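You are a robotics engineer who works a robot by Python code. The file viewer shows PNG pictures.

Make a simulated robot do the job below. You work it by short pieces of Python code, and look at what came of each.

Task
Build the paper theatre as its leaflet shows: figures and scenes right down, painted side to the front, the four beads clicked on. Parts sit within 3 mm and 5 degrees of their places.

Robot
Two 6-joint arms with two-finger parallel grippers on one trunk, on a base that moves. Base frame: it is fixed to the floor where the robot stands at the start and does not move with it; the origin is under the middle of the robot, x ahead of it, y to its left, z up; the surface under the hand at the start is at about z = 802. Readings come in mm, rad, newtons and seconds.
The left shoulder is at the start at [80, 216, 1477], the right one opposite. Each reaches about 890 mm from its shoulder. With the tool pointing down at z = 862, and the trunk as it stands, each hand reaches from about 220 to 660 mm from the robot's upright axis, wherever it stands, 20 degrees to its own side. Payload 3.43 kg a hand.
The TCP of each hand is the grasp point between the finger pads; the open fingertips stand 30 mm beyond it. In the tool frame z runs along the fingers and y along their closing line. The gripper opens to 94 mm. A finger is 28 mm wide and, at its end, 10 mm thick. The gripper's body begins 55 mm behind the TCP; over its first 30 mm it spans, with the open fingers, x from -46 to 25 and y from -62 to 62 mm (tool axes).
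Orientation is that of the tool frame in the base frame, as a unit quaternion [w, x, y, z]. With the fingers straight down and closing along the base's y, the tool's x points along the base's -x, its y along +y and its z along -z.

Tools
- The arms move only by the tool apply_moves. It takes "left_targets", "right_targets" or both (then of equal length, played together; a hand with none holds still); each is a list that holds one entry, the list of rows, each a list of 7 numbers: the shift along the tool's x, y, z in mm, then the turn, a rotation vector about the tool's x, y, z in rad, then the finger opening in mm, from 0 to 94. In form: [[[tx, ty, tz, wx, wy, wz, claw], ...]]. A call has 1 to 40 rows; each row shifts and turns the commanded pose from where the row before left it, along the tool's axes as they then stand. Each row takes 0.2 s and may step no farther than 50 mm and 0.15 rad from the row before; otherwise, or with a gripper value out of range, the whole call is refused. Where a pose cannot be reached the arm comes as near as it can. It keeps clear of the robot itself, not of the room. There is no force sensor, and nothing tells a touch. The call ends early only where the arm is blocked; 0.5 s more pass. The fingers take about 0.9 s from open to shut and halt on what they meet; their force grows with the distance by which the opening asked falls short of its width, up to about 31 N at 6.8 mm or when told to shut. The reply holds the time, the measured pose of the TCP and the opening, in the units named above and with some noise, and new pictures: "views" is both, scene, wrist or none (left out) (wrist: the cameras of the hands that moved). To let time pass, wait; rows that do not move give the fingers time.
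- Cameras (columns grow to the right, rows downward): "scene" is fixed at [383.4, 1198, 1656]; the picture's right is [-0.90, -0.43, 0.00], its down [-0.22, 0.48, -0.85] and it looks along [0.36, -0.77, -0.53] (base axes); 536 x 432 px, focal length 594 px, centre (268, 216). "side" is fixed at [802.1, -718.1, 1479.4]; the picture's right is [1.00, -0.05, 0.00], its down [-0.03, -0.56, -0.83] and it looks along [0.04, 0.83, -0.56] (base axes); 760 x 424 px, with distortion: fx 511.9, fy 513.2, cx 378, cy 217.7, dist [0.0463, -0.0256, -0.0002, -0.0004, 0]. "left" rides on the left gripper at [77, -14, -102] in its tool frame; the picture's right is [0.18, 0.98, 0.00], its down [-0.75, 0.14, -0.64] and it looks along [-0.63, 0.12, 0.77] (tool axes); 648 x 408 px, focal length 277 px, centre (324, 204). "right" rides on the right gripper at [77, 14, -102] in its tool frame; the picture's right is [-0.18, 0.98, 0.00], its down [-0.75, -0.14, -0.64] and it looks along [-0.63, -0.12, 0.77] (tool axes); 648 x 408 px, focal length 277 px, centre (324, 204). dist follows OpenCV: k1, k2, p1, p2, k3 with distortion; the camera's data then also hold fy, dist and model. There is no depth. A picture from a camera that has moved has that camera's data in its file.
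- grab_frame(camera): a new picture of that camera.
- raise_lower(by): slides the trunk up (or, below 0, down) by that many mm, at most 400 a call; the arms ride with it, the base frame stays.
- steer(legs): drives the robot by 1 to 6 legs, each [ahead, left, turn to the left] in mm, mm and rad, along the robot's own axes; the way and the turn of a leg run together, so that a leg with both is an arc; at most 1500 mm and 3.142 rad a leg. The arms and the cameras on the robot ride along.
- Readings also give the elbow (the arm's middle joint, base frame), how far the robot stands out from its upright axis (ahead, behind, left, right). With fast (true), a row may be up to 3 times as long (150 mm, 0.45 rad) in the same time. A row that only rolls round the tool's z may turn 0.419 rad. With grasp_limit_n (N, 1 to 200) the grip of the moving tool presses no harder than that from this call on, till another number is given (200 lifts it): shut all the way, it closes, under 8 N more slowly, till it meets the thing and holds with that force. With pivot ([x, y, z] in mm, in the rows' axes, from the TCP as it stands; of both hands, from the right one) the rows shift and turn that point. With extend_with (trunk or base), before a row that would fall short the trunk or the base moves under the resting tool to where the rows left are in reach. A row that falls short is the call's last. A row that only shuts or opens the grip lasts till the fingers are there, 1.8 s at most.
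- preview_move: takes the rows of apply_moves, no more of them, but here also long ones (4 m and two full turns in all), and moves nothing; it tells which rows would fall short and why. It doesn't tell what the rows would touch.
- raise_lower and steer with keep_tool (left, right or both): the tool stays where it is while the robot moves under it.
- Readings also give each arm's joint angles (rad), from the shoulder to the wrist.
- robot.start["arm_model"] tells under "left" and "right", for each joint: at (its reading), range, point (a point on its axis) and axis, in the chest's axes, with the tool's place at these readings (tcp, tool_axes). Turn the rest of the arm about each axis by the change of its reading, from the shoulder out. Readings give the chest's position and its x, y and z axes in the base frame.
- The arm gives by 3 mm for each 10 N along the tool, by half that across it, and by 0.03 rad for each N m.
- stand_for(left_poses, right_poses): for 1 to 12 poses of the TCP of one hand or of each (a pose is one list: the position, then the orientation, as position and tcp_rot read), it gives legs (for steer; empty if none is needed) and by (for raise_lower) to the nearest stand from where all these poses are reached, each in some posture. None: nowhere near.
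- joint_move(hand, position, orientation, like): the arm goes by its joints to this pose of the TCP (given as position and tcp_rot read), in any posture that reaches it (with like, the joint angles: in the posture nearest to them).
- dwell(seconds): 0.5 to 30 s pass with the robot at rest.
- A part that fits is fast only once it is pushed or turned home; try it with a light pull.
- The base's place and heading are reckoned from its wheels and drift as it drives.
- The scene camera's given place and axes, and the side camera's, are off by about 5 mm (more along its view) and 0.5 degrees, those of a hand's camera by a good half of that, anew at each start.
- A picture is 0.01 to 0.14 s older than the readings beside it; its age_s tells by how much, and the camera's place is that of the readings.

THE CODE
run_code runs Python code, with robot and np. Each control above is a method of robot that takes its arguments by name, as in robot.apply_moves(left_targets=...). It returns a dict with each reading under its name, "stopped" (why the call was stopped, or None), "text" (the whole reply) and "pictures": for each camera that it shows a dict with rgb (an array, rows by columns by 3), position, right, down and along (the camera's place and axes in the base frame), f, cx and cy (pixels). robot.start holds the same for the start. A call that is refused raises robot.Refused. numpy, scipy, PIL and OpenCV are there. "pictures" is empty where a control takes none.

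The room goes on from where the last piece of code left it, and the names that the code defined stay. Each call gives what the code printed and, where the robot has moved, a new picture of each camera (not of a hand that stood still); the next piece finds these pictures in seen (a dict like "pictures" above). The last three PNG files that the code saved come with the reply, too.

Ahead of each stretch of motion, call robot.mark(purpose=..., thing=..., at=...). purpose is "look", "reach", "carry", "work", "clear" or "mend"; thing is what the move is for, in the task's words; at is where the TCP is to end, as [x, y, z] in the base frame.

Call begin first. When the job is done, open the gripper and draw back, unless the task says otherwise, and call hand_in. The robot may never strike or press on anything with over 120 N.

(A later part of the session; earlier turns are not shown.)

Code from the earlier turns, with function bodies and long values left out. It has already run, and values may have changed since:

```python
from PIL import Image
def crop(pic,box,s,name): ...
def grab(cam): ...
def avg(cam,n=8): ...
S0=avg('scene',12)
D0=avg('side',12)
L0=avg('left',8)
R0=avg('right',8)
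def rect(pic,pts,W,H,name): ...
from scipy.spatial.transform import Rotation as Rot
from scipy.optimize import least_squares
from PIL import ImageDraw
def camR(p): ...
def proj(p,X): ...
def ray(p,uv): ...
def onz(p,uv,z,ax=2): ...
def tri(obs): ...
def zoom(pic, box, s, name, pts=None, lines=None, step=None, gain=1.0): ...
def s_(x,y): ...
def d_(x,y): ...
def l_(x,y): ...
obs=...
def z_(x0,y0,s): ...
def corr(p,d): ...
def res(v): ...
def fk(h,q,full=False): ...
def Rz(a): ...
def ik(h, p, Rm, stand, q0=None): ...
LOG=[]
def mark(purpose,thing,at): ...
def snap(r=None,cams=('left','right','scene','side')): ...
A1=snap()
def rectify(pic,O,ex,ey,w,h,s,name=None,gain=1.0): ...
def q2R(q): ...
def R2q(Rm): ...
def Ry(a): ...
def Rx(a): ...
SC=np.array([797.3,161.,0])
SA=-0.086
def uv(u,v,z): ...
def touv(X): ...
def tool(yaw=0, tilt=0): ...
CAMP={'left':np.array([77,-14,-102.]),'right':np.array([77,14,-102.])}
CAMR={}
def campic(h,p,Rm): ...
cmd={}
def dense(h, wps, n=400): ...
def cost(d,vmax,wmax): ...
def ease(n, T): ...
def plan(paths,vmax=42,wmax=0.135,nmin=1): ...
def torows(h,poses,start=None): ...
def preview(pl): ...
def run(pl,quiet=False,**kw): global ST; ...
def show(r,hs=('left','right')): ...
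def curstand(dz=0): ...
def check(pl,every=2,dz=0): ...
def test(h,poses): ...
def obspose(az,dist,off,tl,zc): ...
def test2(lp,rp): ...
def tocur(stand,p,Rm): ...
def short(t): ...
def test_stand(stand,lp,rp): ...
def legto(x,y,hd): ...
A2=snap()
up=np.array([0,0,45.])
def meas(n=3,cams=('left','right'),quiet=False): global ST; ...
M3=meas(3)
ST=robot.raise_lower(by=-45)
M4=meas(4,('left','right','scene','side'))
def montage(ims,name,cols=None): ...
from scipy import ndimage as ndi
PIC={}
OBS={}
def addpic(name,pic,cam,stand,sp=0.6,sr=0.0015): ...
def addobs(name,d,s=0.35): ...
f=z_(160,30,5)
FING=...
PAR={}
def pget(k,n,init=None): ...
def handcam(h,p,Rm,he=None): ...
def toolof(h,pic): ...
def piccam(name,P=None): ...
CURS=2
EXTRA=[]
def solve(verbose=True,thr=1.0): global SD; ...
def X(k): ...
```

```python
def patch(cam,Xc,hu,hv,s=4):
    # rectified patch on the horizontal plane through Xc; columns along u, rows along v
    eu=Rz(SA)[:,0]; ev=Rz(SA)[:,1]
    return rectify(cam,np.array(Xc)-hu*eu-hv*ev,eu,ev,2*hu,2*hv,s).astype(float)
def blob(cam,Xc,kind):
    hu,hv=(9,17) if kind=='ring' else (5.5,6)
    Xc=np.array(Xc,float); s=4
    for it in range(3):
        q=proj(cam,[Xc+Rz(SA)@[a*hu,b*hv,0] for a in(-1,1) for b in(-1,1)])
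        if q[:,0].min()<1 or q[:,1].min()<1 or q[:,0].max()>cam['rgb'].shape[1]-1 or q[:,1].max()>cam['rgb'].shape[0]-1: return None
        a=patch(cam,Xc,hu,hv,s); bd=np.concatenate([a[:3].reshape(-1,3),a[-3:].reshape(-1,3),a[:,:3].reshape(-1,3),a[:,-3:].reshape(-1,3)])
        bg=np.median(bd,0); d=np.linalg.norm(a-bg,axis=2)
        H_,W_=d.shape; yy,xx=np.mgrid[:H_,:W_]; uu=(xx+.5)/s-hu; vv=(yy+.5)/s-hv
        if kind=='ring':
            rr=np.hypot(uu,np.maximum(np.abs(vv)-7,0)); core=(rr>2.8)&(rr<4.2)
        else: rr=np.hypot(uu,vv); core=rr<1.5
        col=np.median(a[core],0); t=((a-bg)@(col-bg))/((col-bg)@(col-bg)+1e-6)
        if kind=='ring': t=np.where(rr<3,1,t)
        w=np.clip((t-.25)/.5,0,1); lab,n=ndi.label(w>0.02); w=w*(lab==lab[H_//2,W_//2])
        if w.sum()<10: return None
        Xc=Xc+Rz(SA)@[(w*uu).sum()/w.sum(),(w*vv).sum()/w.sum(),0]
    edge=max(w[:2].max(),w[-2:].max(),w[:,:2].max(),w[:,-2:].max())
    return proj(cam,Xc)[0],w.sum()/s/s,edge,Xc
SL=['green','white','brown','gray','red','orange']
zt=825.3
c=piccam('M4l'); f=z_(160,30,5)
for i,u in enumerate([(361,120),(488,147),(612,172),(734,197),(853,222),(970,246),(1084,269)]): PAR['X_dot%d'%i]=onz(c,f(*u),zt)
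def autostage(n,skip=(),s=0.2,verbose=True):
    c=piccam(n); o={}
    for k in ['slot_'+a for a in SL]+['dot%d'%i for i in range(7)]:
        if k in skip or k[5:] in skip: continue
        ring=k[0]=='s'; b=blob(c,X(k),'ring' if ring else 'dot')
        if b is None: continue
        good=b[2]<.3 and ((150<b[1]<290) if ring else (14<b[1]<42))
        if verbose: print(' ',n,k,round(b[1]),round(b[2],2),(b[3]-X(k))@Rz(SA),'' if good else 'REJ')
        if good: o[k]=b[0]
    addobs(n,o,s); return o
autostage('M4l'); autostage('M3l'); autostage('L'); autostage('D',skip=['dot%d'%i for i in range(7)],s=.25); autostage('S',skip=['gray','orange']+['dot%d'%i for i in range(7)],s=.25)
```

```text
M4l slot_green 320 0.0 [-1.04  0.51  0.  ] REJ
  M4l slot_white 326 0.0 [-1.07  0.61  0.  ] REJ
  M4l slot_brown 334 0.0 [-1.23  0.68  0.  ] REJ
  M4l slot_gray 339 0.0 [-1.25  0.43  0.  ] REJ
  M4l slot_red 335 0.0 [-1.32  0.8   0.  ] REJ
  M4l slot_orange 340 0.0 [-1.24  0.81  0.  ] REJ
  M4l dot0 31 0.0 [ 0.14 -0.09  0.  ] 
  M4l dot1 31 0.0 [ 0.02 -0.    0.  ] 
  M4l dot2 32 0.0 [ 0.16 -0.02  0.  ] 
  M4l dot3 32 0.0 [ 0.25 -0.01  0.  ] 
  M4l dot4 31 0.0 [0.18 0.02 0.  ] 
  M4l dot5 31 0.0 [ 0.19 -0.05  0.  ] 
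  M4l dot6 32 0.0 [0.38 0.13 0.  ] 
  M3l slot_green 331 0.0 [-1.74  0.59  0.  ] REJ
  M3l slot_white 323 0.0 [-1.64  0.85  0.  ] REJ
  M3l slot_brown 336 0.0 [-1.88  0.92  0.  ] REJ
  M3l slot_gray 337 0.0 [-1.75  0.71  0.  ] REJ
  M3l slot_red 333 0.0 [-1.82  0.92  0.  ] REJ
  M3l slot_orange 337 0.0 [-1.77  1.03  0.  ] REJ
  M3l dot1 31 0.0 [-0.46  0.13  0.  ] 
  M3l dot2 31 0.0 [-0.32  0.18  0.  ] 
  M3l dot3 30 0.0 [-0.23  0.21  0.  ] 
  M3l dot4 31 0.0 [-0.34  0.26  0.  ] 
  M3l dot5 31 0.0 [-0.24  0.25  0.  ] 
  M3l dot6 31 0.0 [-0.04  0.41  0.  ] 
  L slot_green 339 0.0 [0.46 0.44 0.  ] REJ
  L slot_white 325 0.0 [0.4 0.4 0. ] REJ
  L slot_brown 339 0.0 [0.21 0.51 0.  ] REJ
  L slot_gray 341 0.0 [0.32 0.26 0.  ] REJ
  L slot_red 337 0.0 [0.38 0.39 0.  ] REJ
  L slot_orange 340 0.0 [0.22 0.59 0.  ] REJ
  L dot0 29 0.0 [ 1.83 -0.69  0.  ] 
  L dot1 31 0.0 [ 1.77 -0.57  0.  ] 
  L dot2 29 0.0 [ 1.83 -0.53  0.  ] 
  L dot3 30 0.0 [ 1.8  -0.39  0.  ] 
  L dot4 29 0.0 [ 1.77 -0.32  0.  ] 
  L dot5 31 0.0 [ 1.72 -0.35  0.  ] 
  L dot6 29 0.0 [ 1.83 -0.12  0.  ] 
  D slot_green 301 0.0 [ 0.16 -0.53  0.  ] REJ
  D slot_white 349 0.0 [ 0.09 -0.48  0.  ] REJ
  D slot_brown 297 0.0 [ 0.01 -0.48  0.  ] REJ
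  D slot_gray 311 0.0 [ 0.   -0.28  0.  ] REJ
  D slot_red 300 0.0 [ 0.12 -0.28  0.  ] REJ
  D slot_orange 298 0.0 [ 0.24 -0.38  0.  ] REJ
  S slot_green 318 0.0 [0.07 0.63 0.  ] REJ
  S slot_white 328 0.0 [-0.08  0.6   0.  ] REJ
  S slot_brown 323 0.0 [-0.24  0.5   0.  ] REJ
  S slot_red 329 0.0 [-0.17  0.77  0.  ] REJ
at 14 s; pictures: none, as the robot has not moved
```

```python
def autostage(n,skip=(),s=0.2,verbose=False,lo=295):
    c=piccam(n); o={}
    for k in ['slot_'+a for a in SL]+['dot%d'%i for i in range(7)]:
        if k in skip or k[5:] in skip: continue
        ring=k[0]=='s'; b=blob(c,X(k),'ring' if ring else 'dot')
        if b is None: continue
        good=b[2]<.3 and ((lo<b[1]<352) if ring else (22<b[1]<38))
        if verbose: print(' ',n,k,round(b[1]),round(b[2],2),(b[3]-X(k))@Rz(SA),'' if good else 'REJ')
        if good: o[k]=b[0]
    addobs(n,o,s); return o
dots=['dot%d'%i for i in range(7)]
for n in ['M4l','M3l','L']: autostage(n)
autostage('D',skip=dots,s=.25); autostage('S',skip=['gray','orange']+dots,s=.25)
flat=['X_slot_'+a for a in SL]+['X_'+d for d in dots]
pget('zt',1,[825.]); pget('zs',1,[809.8]); pget('zd',1,[948.])
EXTRA[:]=[(flat+['zt'],lambda P:np.array([P[k][2]-P['zt'][0] for k in flat])/0.05)]
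bots=['X_bot_'+a for a in ['FL','FR','BL','BR']]; tops=[b.replace('bot','top') for b in bots]
EXTRA.append((bots+tops+['zt','zd'],lambda P:np.concatenate([np.r_[(P[t][:2]-P[b][:2])/.2,(P[b][2]-P['zt'][0])/.4,(P[t][2]-P['zd'][0])/.2] for b,t in zip(bots,tops)])))
stc=[k for k in PAR if k.startswith('X_') and k[-3:] in('_nl','_fl','_nr','_fr')]
EXTRA.append((stc+['zs'],lambda P:np.array([P[k][2]-P['zs'][0] for k in stc])/0.3))
solve()
for k in flat+bots+tops+stc+['X_fir_tip']: print(k[2:],touv(PAR[k]),SD.get(k))
print(PAR['zt'],PAR['zs'],PAR['zd'])
c=piccam('M4l'); f=z_(0,0,6)
print('table z from stand/stage bottoms',touv(onz(dict(c,position=c['position']),f(45,139),803)),touv(onz(c,f(660,260),803)),touv(onz(c,f(1087,47),803)))
```

```text
cost 110.3 n 294 it 3
he_left [-0.93  0.97  5.46] [ 6.1   0.99 -0.25] sd [0.33 0.28 0.62] [1.58 1.77 1.37]
he_right [-2.63 -4.87  5.37] [ 1.24 -0.6   0.88] sd [0.39 0.32 0.67] [1.99 2.54 1.55]
fing [13.64  0.86 29.87 13.77 14.67  0.6 ] res 1.4442026606164404
st_0 [ 3.21 -1.89] -6.376429537253093
st_1 [0. 0.] 0.0
S 42 rms 0.2 d [-0.54  2.04  1.17] [5.99 8.24 6.07] []
D 44 rms 0.23 d [-0.38  5.03 -1.63] [-4.43  0.87 -0.69] []
L 31 rms 0.36 d [-0.24  0.31  0.45] [-0.74 -0.28 -0.33] [('blk1', 1.3)]
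R 6 rms 0.34 d [ 0.28 -0.42 -0.02] [-0.49 -0.43 -0.94] []
M3l 12 rms 0.04 d [ 0.45 -0.21  0.03] [-0.25  0.03  0.27] []
M3r 18 rms 0.25 d [-0.46 -0.08 -0.54] [ 0.05  0.77 -0.14] []
M4l 31 rms 0.31 d [-0.04  0.    0.38] [0.72 0.21 0.4 ] []
M4r 15 rms 0.39 d [ 0.03  0.3  -0.29] [-0.19  0.11  0.22] []
slot_green [ 45.59  11.91 823.99] [0.76 0.5  0.76]
slot_white [ 25.43 -13.91 823.99] [0.71 0.47 0.76]
slot_brown [  5.65  20.17 823.99] [0.72 0.47 0.76]
slot_gray [-14.68 -21.67 823.98] [0.67 0.44 0.76]
slot_red [-34.81 -41.55 823.98] [0.63 0.43 0.76]
slot_orange [-34.26  34.51 823.98] [0.69 0.46 0.76]
dot0 [-69.83 -60.07 823.98] [0.61 0.44 0.76]
dot1 [-69.62 -40.45 823.98] [0.61 0.42 0.76]
dot2 [-69.52 -20.9  823.98] [0.62 0.42 0.76]
dot3 [-69.4   -1.26 823.98] [0.63 0.42 0.76]
dot4 [-69.24  18.33 823.98] [0.64 0.43 0.76]
dot5 [-69.12  37.89 823.98] [0.66 0.45 0.76]
dot6 [-68.97  57.53 823.98] [0.67 0.47 0.76]
bot_FL [-61.94  81.31 824.08] [0.78 0.56 0.81]
bot_FR [-63.23 -84.51 823.96] [0.71 0.52 0.8 ]
bot_BL [ 74.09  80.58 823.97] [0.92 0.81 0.84]
bot_BR [ 72.63 -85.12 824.18] [0.77 0.57 0.82]
top_FL [-61.94  81.34 947.09] [0.78 0.56 0.72]
top_FR [-63.21 -84.44 947.11] [0.72 0.52 0.69]
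top_BL [ 74.08  80.59 947.14] [0.92 0.82 0.73]
top_BR [ 72.65 -85.09 947.09] [0.77 0.58 0.72]
fir_nl [   1.4  -271.77  808.79] [0.53 0.5  0.8 ]
fir_fl [   2.06 -241.4   808.86] [0.52 0.51 0.77]
fir_nr [ -16.39 -270.75  808.78] [0.51 0.5  0.77]
fir_fr [ -16.23 -240.93  808.91] [0.51 0.51 0.76]
rab_nl [ -73.08 -270.67  808.78] [0.55 0.5  0.8 ]
rab_fl [ -73.08 -240.57  808.8 ] [0.55 0.53 0.8 ]
rab_nr [ -91.25 -270.08  808.8 ] [0.58 0.5  0.8 ]
deer_nl [   2.27 -187.78  808.78] [0.58 0.65 0.8 ]
deer_fl [   2.93 -156.91  808.9 ] [0.57 0.57 0.76]
deer_nr [ -15.44 -186.49  808.58] [0.54 0.55 0.76]
deer_fr [ -15.37 -156.17  808.73] [0.56 0.57 0.76]
fox_nl [ -72.32 -186.31  808.79] [0.58 0.65 0.8 ]
fox_fl [ -71.98 -156.07  808.8 ] [0.6  0.74 0.8 ]
fox_nr [ -90.45 -185.56  808.79] [0.6  0.65 0.8 ]
fir_tip [  -6.48 -256.58  855.17] [0.74 0.72 0.84]
[823.98] [808.79] [947.11]
table z from stand/stage bottoms [ -16.39 -270.4   803.  ] [ -16.43 -184.88  803.  ] [-80.75 -98.26 803.  ]
at 14 s; pictures: none, as the robot has not moved
```

```python
SLOT={'green':(40,14),'white':(20,-12),'brown':(0,22),'gray':(-20,-20),'red':(-40,-40),'orange':(-40,36)}
DOW={'FL':(-68,83),'FR':(-68,-83),'BL':(68,83),'BR':(68,-83)}
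pget('stage',3,[*uv(5.4,-1.9,0)[:2],SA-0.0073]); pget('dotm',2,[-74.8,19.6]); pget('dowm',2,[68,83])
def stres(P):
    c=P['stage']; Rs=Rz(c[2])[:2,:2]; r=[]
    for a in SL: r+=list((P['X_slot_'+a][:2]-c[:2]-Rs@SLOT[a])/0.07)
    for i in range(7): r+=list((P['X_dot%d'%i][:2]-c[:2]-Rs@[P['dotm'][0],(i-3)*P['dotm'][1]])/0.07)
    for a in DOW: r+=list((P['X_bot_'+a][:2]-c[:2]-Rs@(np.sign(DOW[a])*P['dowm']))/0.1)
    return np.array(r)
EXTRA.append((flat+bots+['stage','dotm','dowm'],stres))
solve(); print(PAR['stage'],PAR['stage'][2]*1000,PAR['dotm'],PAR['dowm'],PAR['zt'],PAR['zs'],PAR['zd'])
def setframe():
    global SC,SA
    SC=np.r_[PAR['stage'][:2],0]; SA=float(PAR['stage'][2])
setframe(); solve(False)
for k in stc+['X_fir_tip']: print(k[2:],touv(PAR[k]))
def front(cam,u,v,z0=798,z1=868,hv=28,s=6,gain=1.3,grid=True):
    # view of the plane u=const as seen from the front (+v at the left)
    o=rectify(cam,uv(u,v+hv,z1),-Rz(SA)[:,1],[0,0,-1],2*hv,z1-z0,s,gain=gain); im=Image.fromarray(o); d=ImageDraw.Draw(im)
    if grid:
        for z in range(int(np.ceil(z0/10)*10),int(z1),10): d.line([(0,(z1-z)*s),(10,(z1-z)*s)],fill=(255,0,255)); d.text((12,(z1-z)*s-5),str(z),fill=(255,0,255))
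        for a in range(-int(hv//10)*10,int(hv)+1,10): d.line([((hv-a)*s,0),((hv-a)*s,10)],fill=(255,0,255)); d.text(((hv-a)*s-6,11),str(a),fill=(255,0,255))
        d.line([(hv*s,im.height-25),(hv*s,im.height)],fill=(255,0,255))
    return im
FG={'fir':(-10.7,-254.3),'deer':(-10.7,-169.8),'mush':(-10.7,-338.8),'fox':(-85.5,-169.8),'rab':(-85.5,-254.3),'stork':(-85.5,-338.8)}
ims=[front(piccam('M4l'),FG[k][0]-1.3,FG[k][1]) for k in ['fir','deer','fox']]+[front(piccam('M3l'),FG[k][0]-1.3,FG[k][1]) for k in ['deer']]
ims+=[front(piccam('L'),FG[k][0]-1.3,FG[k][1]) for k in ['mush','rab','fox']]+[front(piccam('S'),FG['stork'][0]-1.3,FG['stork'][1])]
montage(ims,'a.png',4)
montage([zoom(piccam('M3l'),(0,0,200,130),5,None,gain=1.3),zoom(A2['right'],(450,50,560,140),7,None,gain=1.3)],'b.png',1)
```

```text
cost 112.7 n 301 it 1
he_left [-0.93  1.01  5.47] [ 6.38  1.06 -0.19] sd [0.31 0.26 0.61] [1.43 1.62 1.34]
he_right [-2.63 -4.86  5.39] [ 1.31 -0.61  0.99] sd [0.38 0.31 0.65] [1.96 2.48 1.52]
fing [13.64  0.86 29.89 13.77 14.67  0.61] res 1.4329888121255863
st_0 [ 3.22 -1.82] -6.326394545321732
st_1 [0. 0.] 0.0
S 42 rms 0.19 d [-0.54  2.01  0.81] [5.72 8.25 6.06] []
D 44 rms 0.23 d [ 0.07  4.97 -1.52] [-4.49  1.51 -0.54] []
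L 31 rms 0.37 d [-0.27  0.33  0.44] [-0.83 -0.24 -0.38] [('blk1', 1.3)]
R 6 rms 0.34 d [ 0.29 -0.44 -0.03] [-0.5  -0.44 -0.98] []
M3l 12 rms 0.05 d [ 0.45 -0.21  0.04] [-0.18  0.01  0.3 ] []
M3r 18 rms 0.25 d [-0.47 -0.09 -0.54] [ 0.04  0.78 -0.15] []
M4l 31 rms 0.33 d [-0.01  0.03  0.39] [0.6  0.21 0.45] []
M4r 15 rms 0.39 d [ 0.02  0.28 -0.29] [-0.19  0.12  0.22] []
[802.49 158.71  -0.09] -93.19973079473401 [-74.83  19.59] [68.01 82.9 ] [824.04] [808.83] [947.12]
fir_nl [  -2.04 -269.98  808.82]
fir_fl [  -1.59 -239.61  808.9 ]
fir_nr [ -19.83 -269.09  808.82]
fir_fr [ -19.88 -239.28  808.95]
rab_nl [ -76.5  -269.41  808.82]
rab_fl [ -76.72 -239.32  808.83]
rab_nr [ -94.67 -268.95  808.83]
deer_nl [  -1.76 -186.01  808.82]
deer_fl [  -1.32 -155.13  808.93]
deer_nr [ -19.48 -184.84  808.61]
deer_fr [ -19.62 -154.52  808.77]
fox_nl [ -76.34 -185.06  808.82]
fox_fl [ -76.21 -154.83  808.84]
fox_nr [ -94.47 -184.45  808.83]
fir_tip [ -10.05 -254.84  855.24]
at 14 s; pictures: a.png, b.png
```

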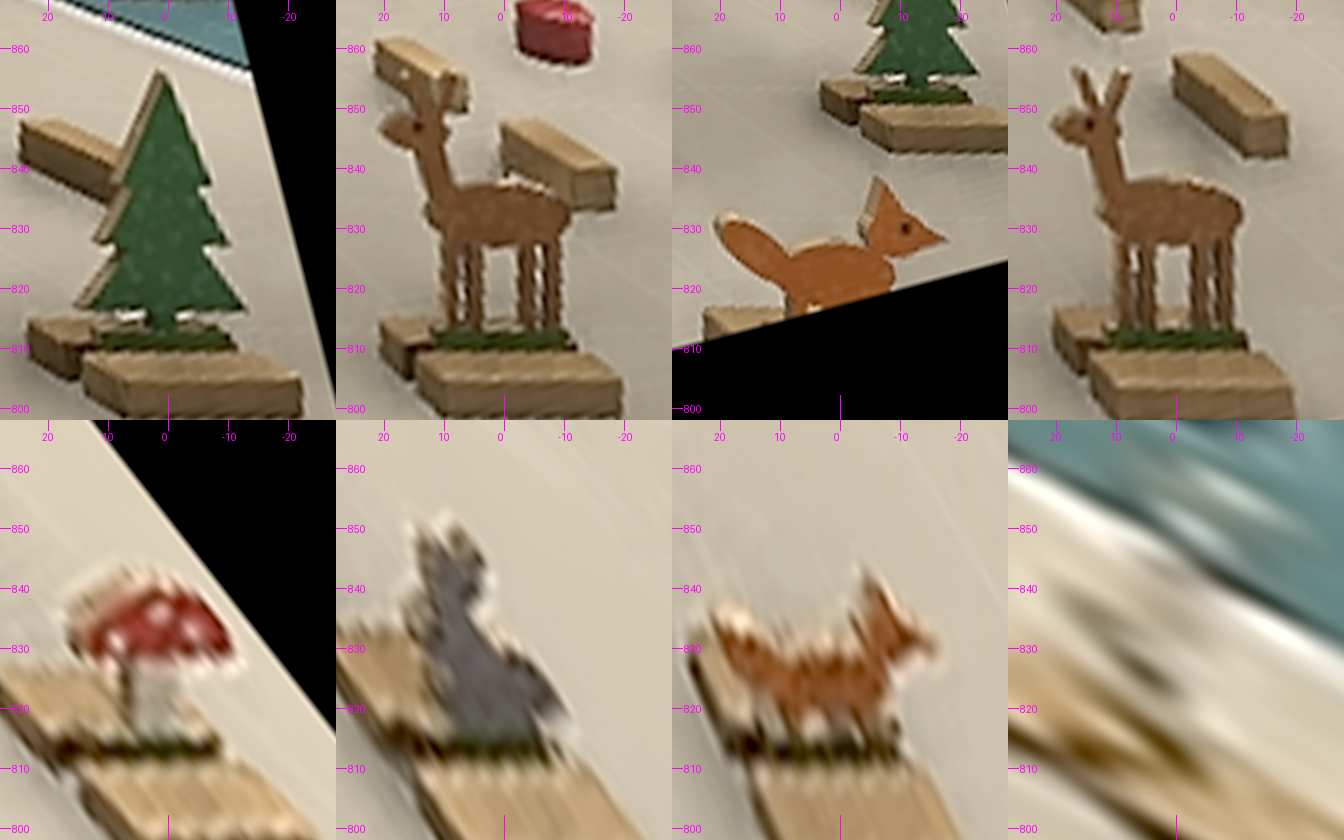

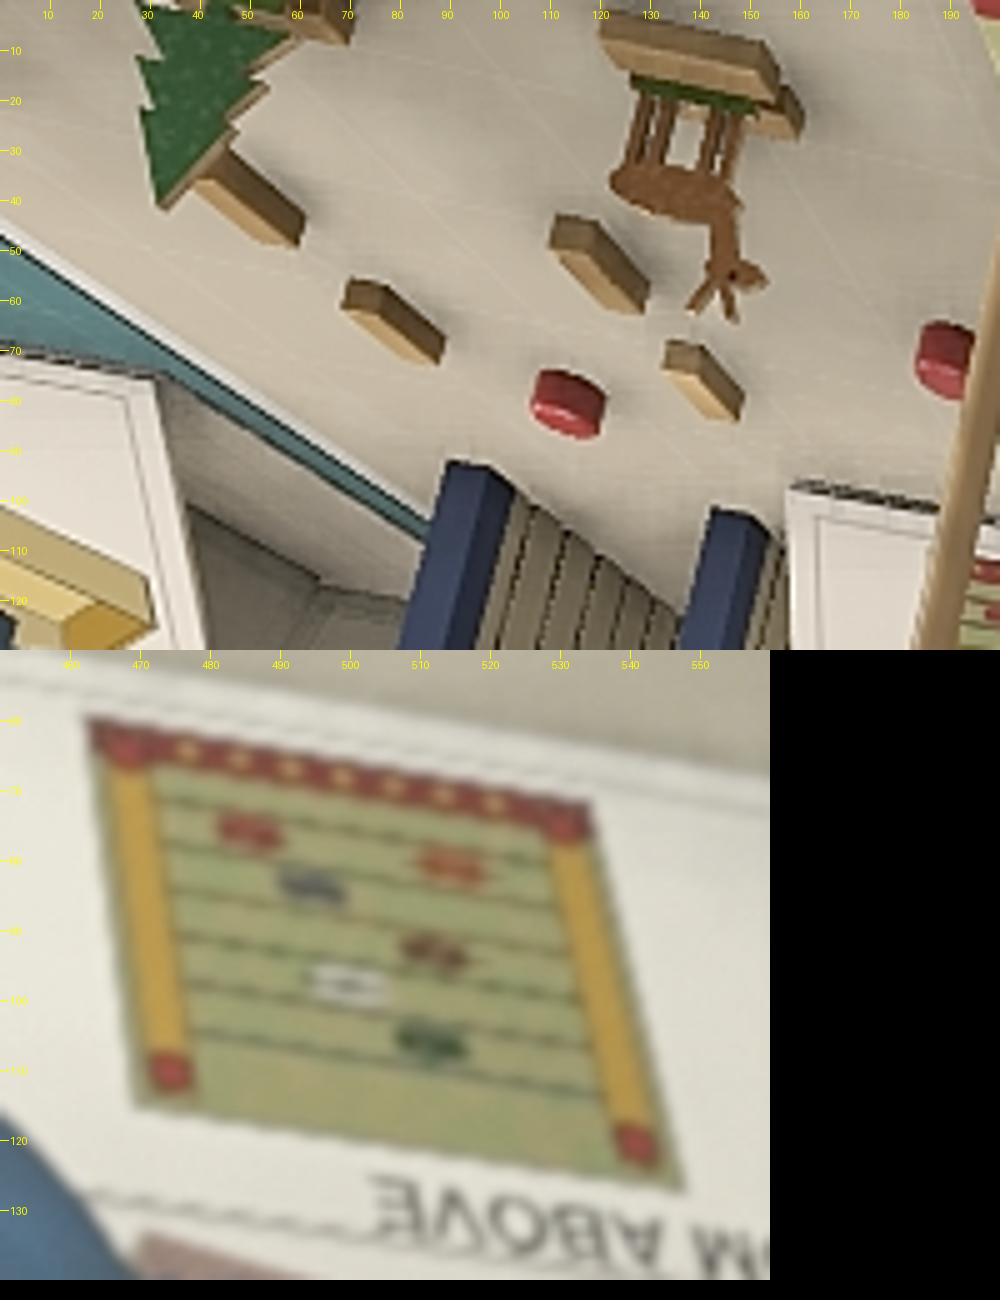

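```python
OFF={}; OFFR={}
def actual(n):
    e=PIC[n]; p,Rt=toolof(e['cam'],e['pic']); d=PAR['pic_'+n]; return p+d[:3],Rot.from_rotvec(d[3:]).as_matrix()@Rt
def setoff(h,p,Rm):
    OFF[h]=p-cmd[h][0]; OFFR[h]=Rm@cmd[h][1].T
    print(h,'actual',touv(p),'off',OFF[h]@Rz(SA),'mrad',Rot.from_matrix(OFFR[h]).as_rotvec()@Rz(SA)*1000)
setoff('right',*actual('M4r')); setoff('left',*actual('M4l'))
def wp(h,u,v,z,Rm,g): return (uv(u,v,z)-OFF[h],OFFR[h].T@Rm,g)
def go(h,wps,**kw):
    k={a:kw.pop(a) for a in ['vmax','wmax','nmin'] if a in kw}
    return run(plan({h:wps},**k),**kw)
FG['fir']=(-10.7,-254.45)
mark('reach','fir figure',uv(*FG['fir'],848))
go('right',[wp('right',*FG['fir'],890,tool(90),17),wp('right',*FG['fir'],848,tool(90),16)],vmax=25)
M5=meas(2)
c=handcam('right',M5['right_p'],M5['right_R']); c['rgb']=M5['right']['rgb']
zoom(c,(260,90,410,260),7,'a.png',pts=[PAR[k] for k in stc if 'fir' in k],gain=1.3)
front(dict(piccam('M4l'),rgb=M5['left']['rgb']),-20,-254.4,z1=900,hv=40).save('b.png')
```

```text
right actual [ -15.88 -254.17  925.36] off [-1.84  0.1   0.36] mrad [-3.74  1.17 -0.23]
left actual [-161.91   16.31  939.75] off [ 2.69  1.66 -0.16] mrad [-0.86  3.39 -0.64]
right t 15.4 uvz [ -10.85 -255.63  848.4 ] meas-cmd [-1.99 -1.07  0.76] mrad [0. 3. 1.] gap 16.4 q [-0.2  -0.06  0.    1.71  0.   -1.64 -1.03] chest 1431.5
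left uvz [-161.87   16.28  939.28] meas-cmd [ 2.73  1.63 -0.64] mrad [-1.5  3.1 -1.1] sd [0.56 0.41 0.32] gap 19.5 chest 1431.5
right uvz [ -10.78 -255.36  848.26] meas-cmd [-1.92 -0.81  0.62] mrad [0.1 1.8 0.6] sd [0.21 0.05 0.21] gap 16.4 chest 1431.5
at 16 s; pictures: scene, right, side, a.png, b.png
```

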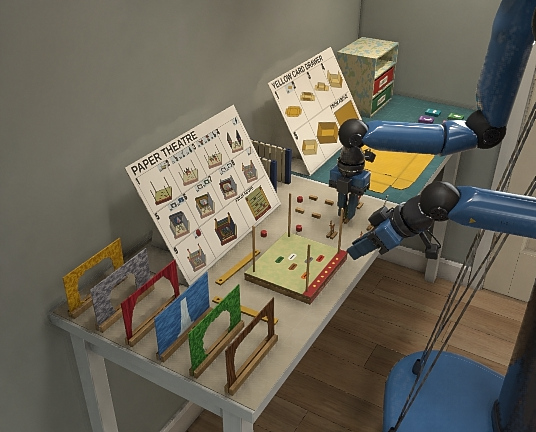

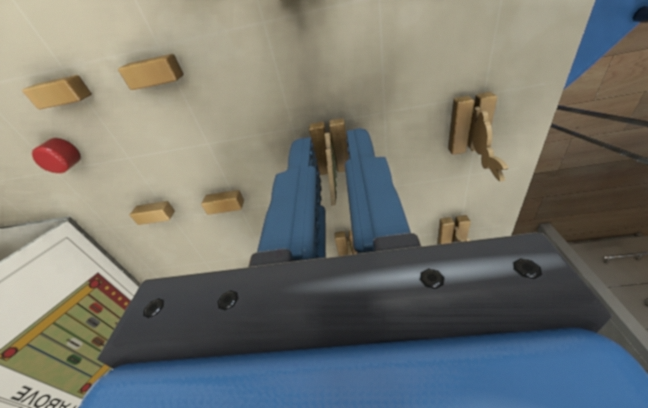

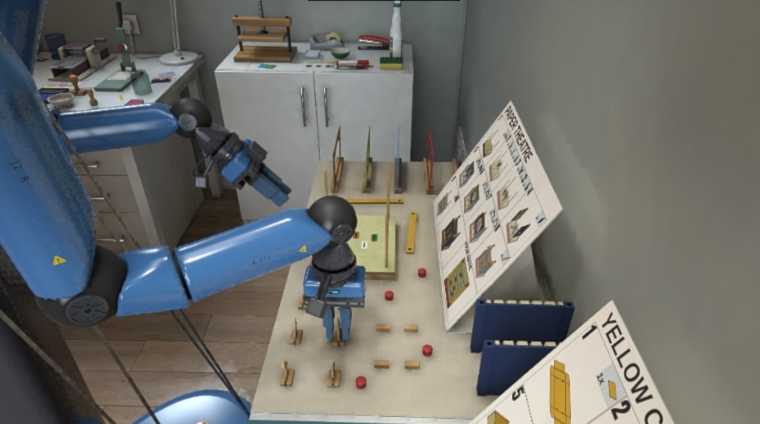

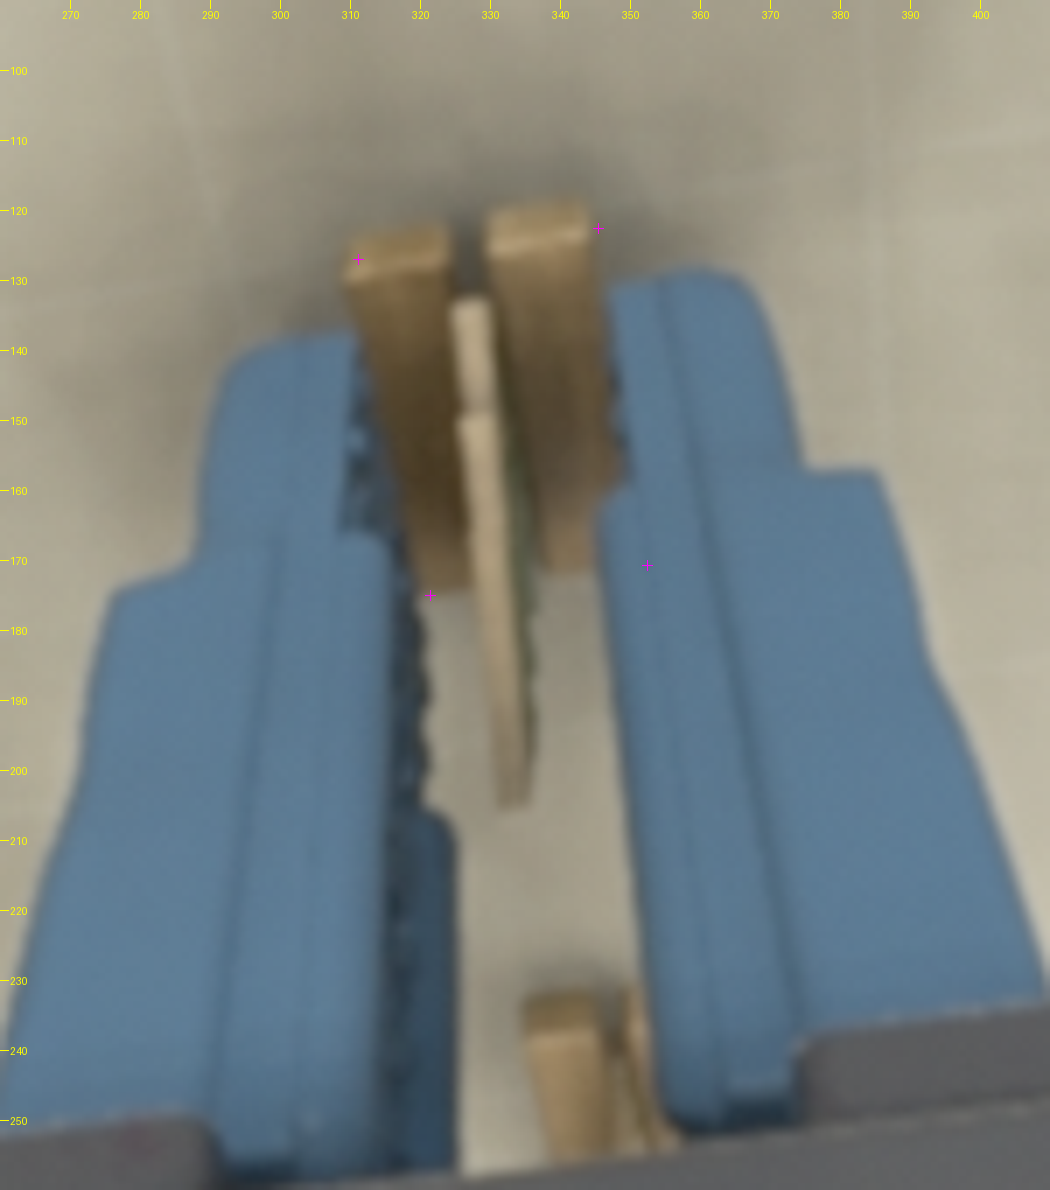

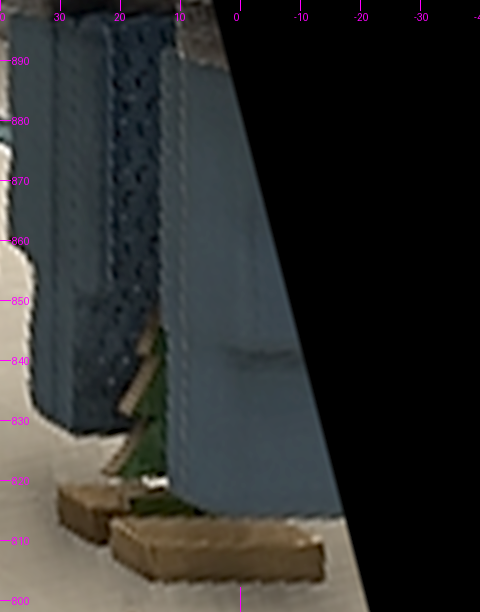

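```python
addpic('M5r',M5['right'],'right',2); f=z_(260,90,7)
addobs('M5r',{'fir_nl':f(344,272),'fir_nr':f(593,236),'fir_fl':f(412,598),'fir_tip':f(514,806)},0.45)
def grip(h,g,**kw):
    return run({h:[(cmd[h][0],cmd[h][1],g)]},**kw)
mark('reach','fir figure',uv(*FG['fir'],848))
grip('right',0)
M6=meas(2)
zoom(M6['right'],(260,90,410,260),7,'a.png',gain=1.3)
```

```text
right t 16.9 uvz [  -9.55 -255.51  847.9 ] meas-cmd [-0.69 -0.95  0.26] mrad [0. 3. 1.] gap 1.1 q [-0.2  -0.06  0.    1.7   0.   -1.64 -1.03] chest 1431.5
left uvz [-161.77   16.29  939.27] meas-cmd [ 2.83  1.64 -0.65] mrad [-1.5  3.2 -1.1] sd [0.56 0.41 0.33] gap 19.5 chest 1431.5
right uvz [ -10.  -255.4  848.1] meas-cmd [-1.14 -0.84  0.45] mrad [-0.6  0.3 -0.2] sd [0.44 0.15 0.2 ] gap 1.0 chest 1431.5
at 18 s; pictures: scene, right, side, a.png
```

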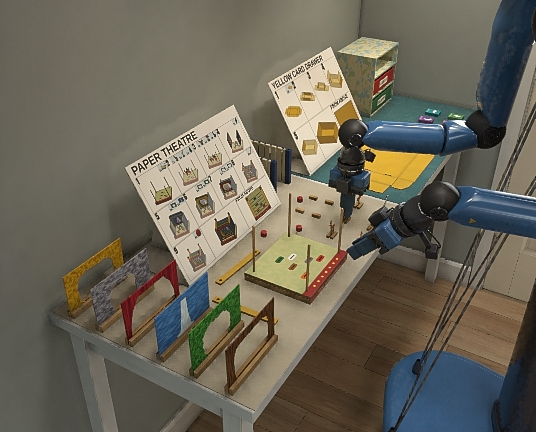

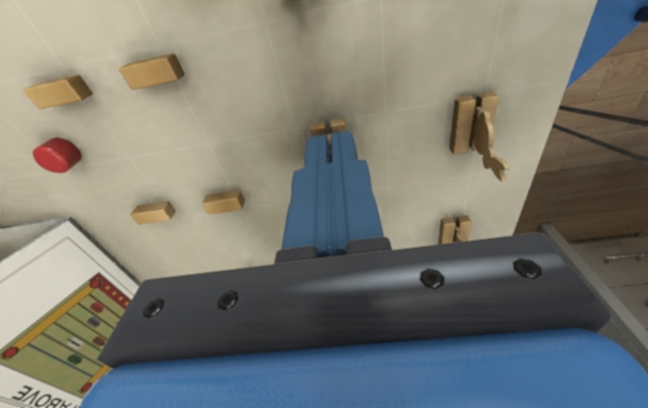

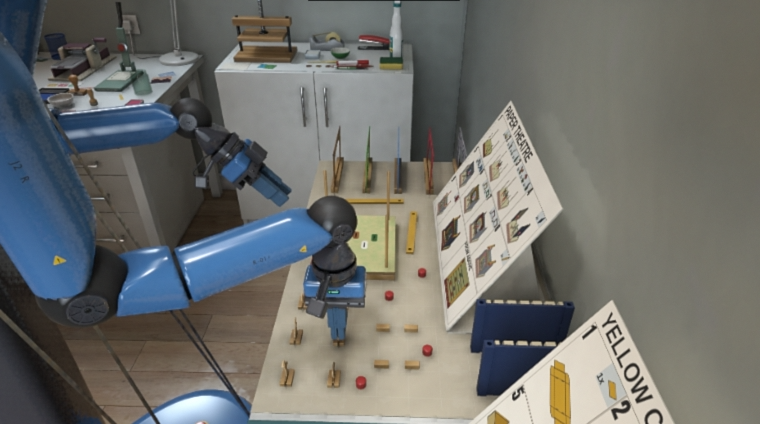

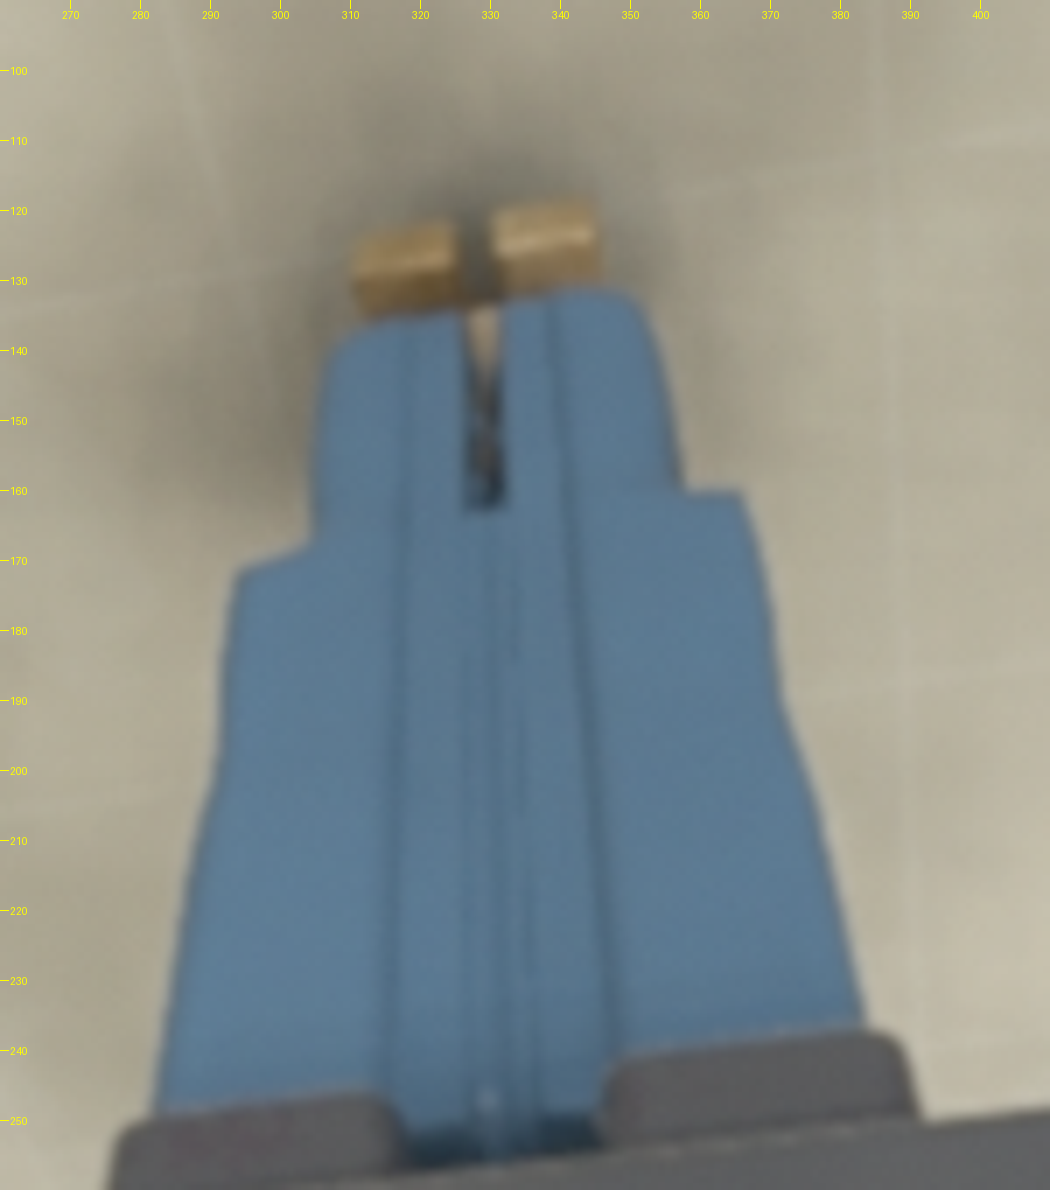

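```python
FING+= [('right',1.05,-1,'near',(326.2,134.2)),('right',1.05,1,'near',(331.6,133.2)),('right',1.05,-1,'step',(293.6,171.3)),('right',1.05,1,'step',(365.8,160.2))]
mark('carry','fir figure',uv(40,14,910))
p0=touv(cmd['right'][0]+OFF['right'])
go('right',[wp('right',p0[0]+.5,p0[1],868,tool(90),0),wp('right',p0[0]+2,p0[1]+25,915,tool(90),0),wp('right',5,-90,928,tool(90),0),wp('right',40,14,910,tool(90),0)],vmax=32)
M7=meas(2)
addpic('M7r',M7['right'],'right',2)
zoom(piccam('M7r'),(180,0,520,260),4.5,'a.png',pts=[PAR[k] for k in flat+bots+tops],gain=1.2)
front(dict(piccam('M4l'),rgb=M7['left']['rgb']),38.7,14,z0=815,z1=905,hv=40,s=8).save('b.png')
```

```text
right t 20.7 uvz [ 38.44  14.33 909.7 ] meas-cmd [-3.4   0.44  0.06] mrad [-3.  5. -2.] gap 1.0 q [-0.58  0.61  0.    0.94  0.   -1.55 -0.65] chest 1431.5
left uvz [-162.6    16.06  939.67] meas-cmd [ 1.99  1.41 -0.24] mrad [-1.5  3.1 -1.1] sd [0.01 0.28 0.83] gap 19.5 chest 1431.5
right uvz [ 38.75  13.83 909.1 ] meas-cmd [-3.1  -0.07 -0.54] mrad [-0.4  3.2  0.5] sd [0.25 0.2  0.75] gap 1.0 chest 1431.5
Traceback (most recent call last):
  File "code26", line 8, in <module>
    zoom(piccam('M7r'),(180,0,520,260),4.5,'a.png',pts=[PAR[k] for k in flat+bots+tops],gain=1.2)
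         ~~~~~~^^^^^^^
  File "code20", line 40, in piccam
    P=P or PAR; e=PIC[name]; pic=e['pic']; d=P['pic_'+name]
                                             ~^^^^^^^^^^^^^
KeyError: 'pic_M7r'
at 22 s; pictures: scene, right, side
```

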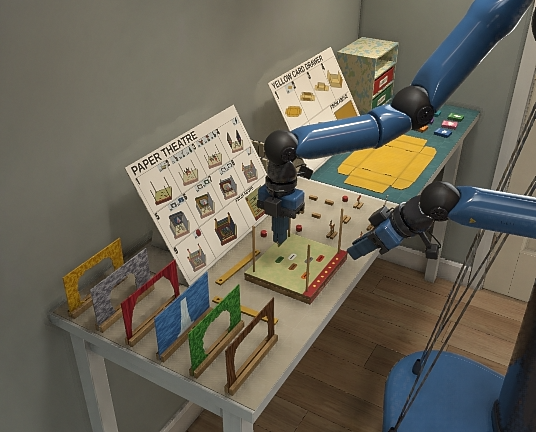

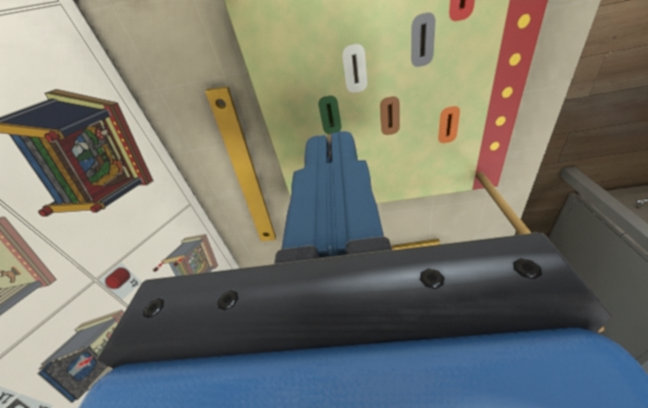

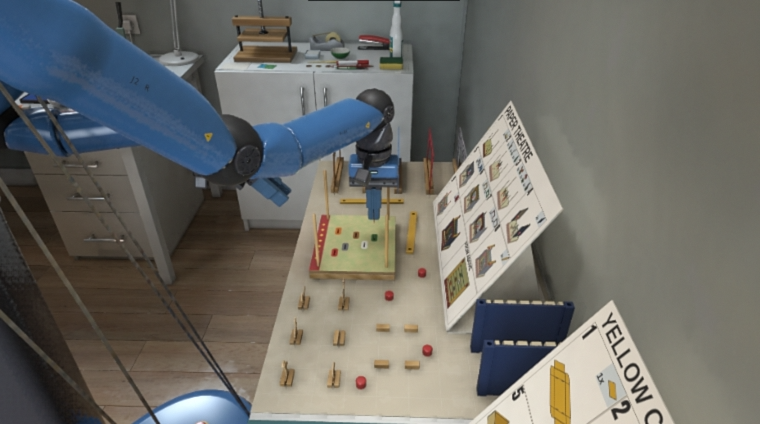

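```python
def addpic(name,pic,cam,stand,sp=0.6,sr=0.0015):
    PIC[name]=dict(pic=pic,cam=cam,stand=stand,sp=sp,sr=sr); PAR['pic_'+name]=np.zeros(6)
for n in PIC: pget('pic_'+n,6)
autostage('M7r',verbose=True)
solve(); setframe()
print(PAR['stage'],PAR['zt'])
setoff('right',*actual('M7r'))
zoom(piccam('M7r'),(180,0,540,260),4.2,'a.png',pts=[PAR[k] for k in flat+bots+tops]+[X('railA_h1'),X('railA_h2')],gain=1.2)
front(dict(piccam('M4l'),rgb=M7['left']['rgb']),38.7,14,z0=815,z1=905,hv=40,s=8).save('b.png')
```

```text
M7r slot_green 380 1.0 [-0.9   2.55  0.  ] REJ
  M7r slot_white 332 0.0 [-1.13 -0.31  0.  ] 
  M7r slot_brown 322 0.0 [-0.67 -0.23  0.  ] 
  M7r slot_gray 327 0.0 [-0.68  0.23  0.  ] 
  M7r slot_orange 324 0.0 [-0.43 -0.12  0.  ] 
  M7r dot2 32 0.0 [-0.25  0.17  0.  ] 
  M7r dot3 33 0.0 [-0.25  0.09  0.  ] 
  M7r dot4 33 0.0 [-0.26  0.    0.  ] 
  M7r dot5 33 0.0 [-0.26 -0.06  0.  ] 
  M7r dot6 33 0.0 [-0.25 -0.17  0.  ] 
cost 143.3 n 313 it 3
he_left [-0.95  1.    5.31] [ 6.27  1.4  -0.3 ] sd [0.27 0.24 0.55] [1.35 1.4  1.24]
he_right [-2.79 -5.1   5.06] [ 0.65  0.67 -0.59] sd [0.31 0.26 0.58] [1.68 1.97 1.32]
fing [13.67  0.86 29.78 13.91 14.56  0.23] res 1.4731772707355617
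st_0 [ 3.26 -1.92] -6.079055809786529
st_1 [0. 0.] 0.0
S 42 rms 0.2 d [-1.14  1.95  0.83] [5.82 8.23 6.37] []
D 44 rms 0.24 d [ 0.11  5.07 -1.51] [-4.47  1.54 -0.2 ] []
L 31 rms 0.38 d [-0.39  0.46  0.33] [-0.8  -0.15 -0.36] [('blk1', 1.4)]
R 6 rms 0.35 d [ 0.42 -0.57 -0.03] [-0.75 -0.61 -1.5 ] []
M3l 12 rms 0.05 d [ 0.42 -0.14 -0.04] [-0.1   0.11  0.25] []
M3r 18 rms 0.29 d [-0.33  0.03 -0.72] [ 0.27  0.85 -0.43] []
M4l 31 rms 0.36 d [-0.06  0.1   0.27] [0.58 0.08 0.58] []
M4r 15 rms 0.4 d [ 0.15  0.34 -0.35] [-0.23  0.07  0.22] []
M5r 4 rms 0.53 d [-0.83 -0.3  -0.18] [-0.07  0.47  0.15] []
M7r 9 rms 0.18 d [ 0.64 -0.02  0.73] [-0.4  -0.25  1.05] []
[802.25 158.83  -0.09] [824.]
right actual [ 39.63  13.77 909.83] off [-2.46 -0.03  0.18] mrad [-0.76  2.94  1.58]
at 22 s; pictures: a.png, b.png
```

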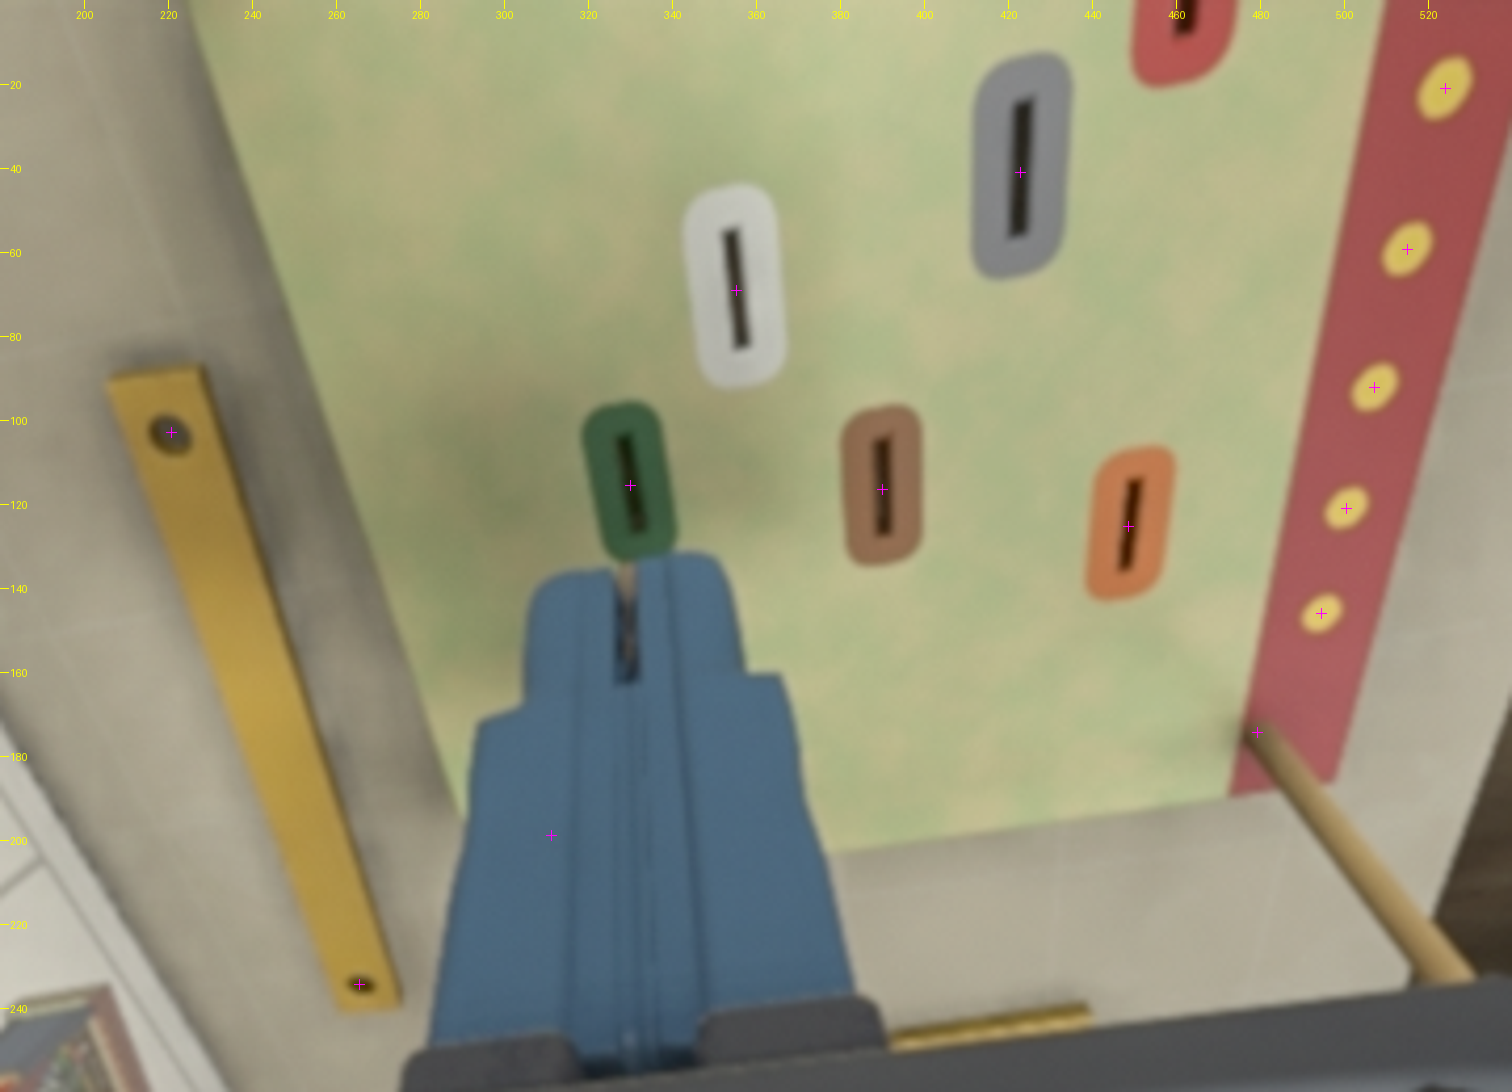

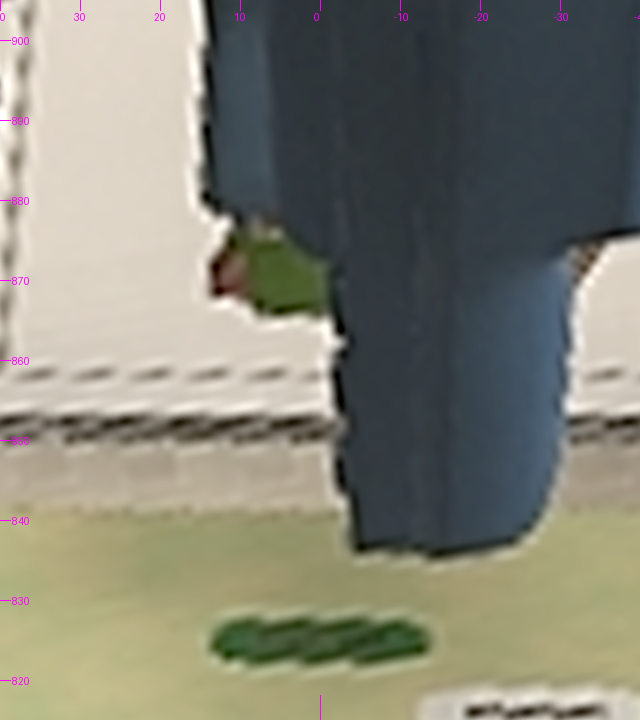

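```python
print(touv(actual('M5r')[0]),[touv(PAR[k]) for k in stc if 'fir' in k])
mark('carry','fir figure',uv(40,13,872))
go('right',[wp('right',40,13,872,tool(90),0)],vmax=18)
def rmeas(name,skip=(),cams=('left','right'),h='right'):
    M=meas(2,cams,quiet=True); addpic(name,M[h],h,CURS)
    o=autostage(name,skip=skip); o=autostage(name,skip=skip)
    e=PIC[name]; ks=list(o)
    def f(d):
        P=dict(PAR); P['pic_'+name]=d
        return np.r_[d/np.array([.8]*3+[.002]*3),((proj(piccam(name,P),[X(k) for k in ks])-np.array([o[k] for k in ks]))/.2).ravel()]
    s=least_squares(f,np.zeros(6),x_scale=[1]*3+[.002]*3); PAR['pic_'+name]=s.x
    print(name,len(ks),'feat, rms px',round(float(np.sqrt((s.fun[6:]**2).mean())*.2),2),'read',touv(M[h+'_p']),'gap',M[h+'_gap'])
    p,Rm=actual(name); print(' actual',touv(p),'tab',touv(p+45*Rm[:,2]),'off',(p-cmd[h][0])@Rz(SA),'rot vs stage mrad',Rot.from_matrix(Rm@tool(90).T).as_rotvec()@Rz(SA)*1000)
    return M
M8=rmeas('M8r')
OC=piccam('M4l')
front(dict(OC,rgb=M8['left']['rgb']),38.7,14,z0=815,z1=860,hv=25,s=16).save('b.png')
zoom(piccam('M8r'),(280,40,480,200),6,'a.png',pts=[PAR[k] for k in flat],gain=1.2)
```

```text
[ -11.34 -255.83  848.08] [array([  -1.44, -269.86,  808.8 ]), array([  -0.99, -239.84,  808.77]), array([ -19.7 , -269.09,  808.76]), array([ -19.6 , -239.36,  808.86])]
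right t 22.9 uvz [ 40.26  13.57 869.7 ] meas-cmd [-2.2   0.55 -2.12] mrad [2. 6. 3.] gap 1.0 q [-0.58  0.64  0.    0.76  0.   -1.41 -0.65] chest 1431.5
M8r 7 feat, rms px 0.04 read [ 39.79  13.42 870.47] gap 1.0
 actual [ 38.8   13.23 870.94] tab [ 38.71  13.34 825.94] off [-3.66  0.2  -0.88] rot vs stage mrad [2.56 2.04 0.89]
at 24 s; pictures: scene, right, side, b.png, a.png
```

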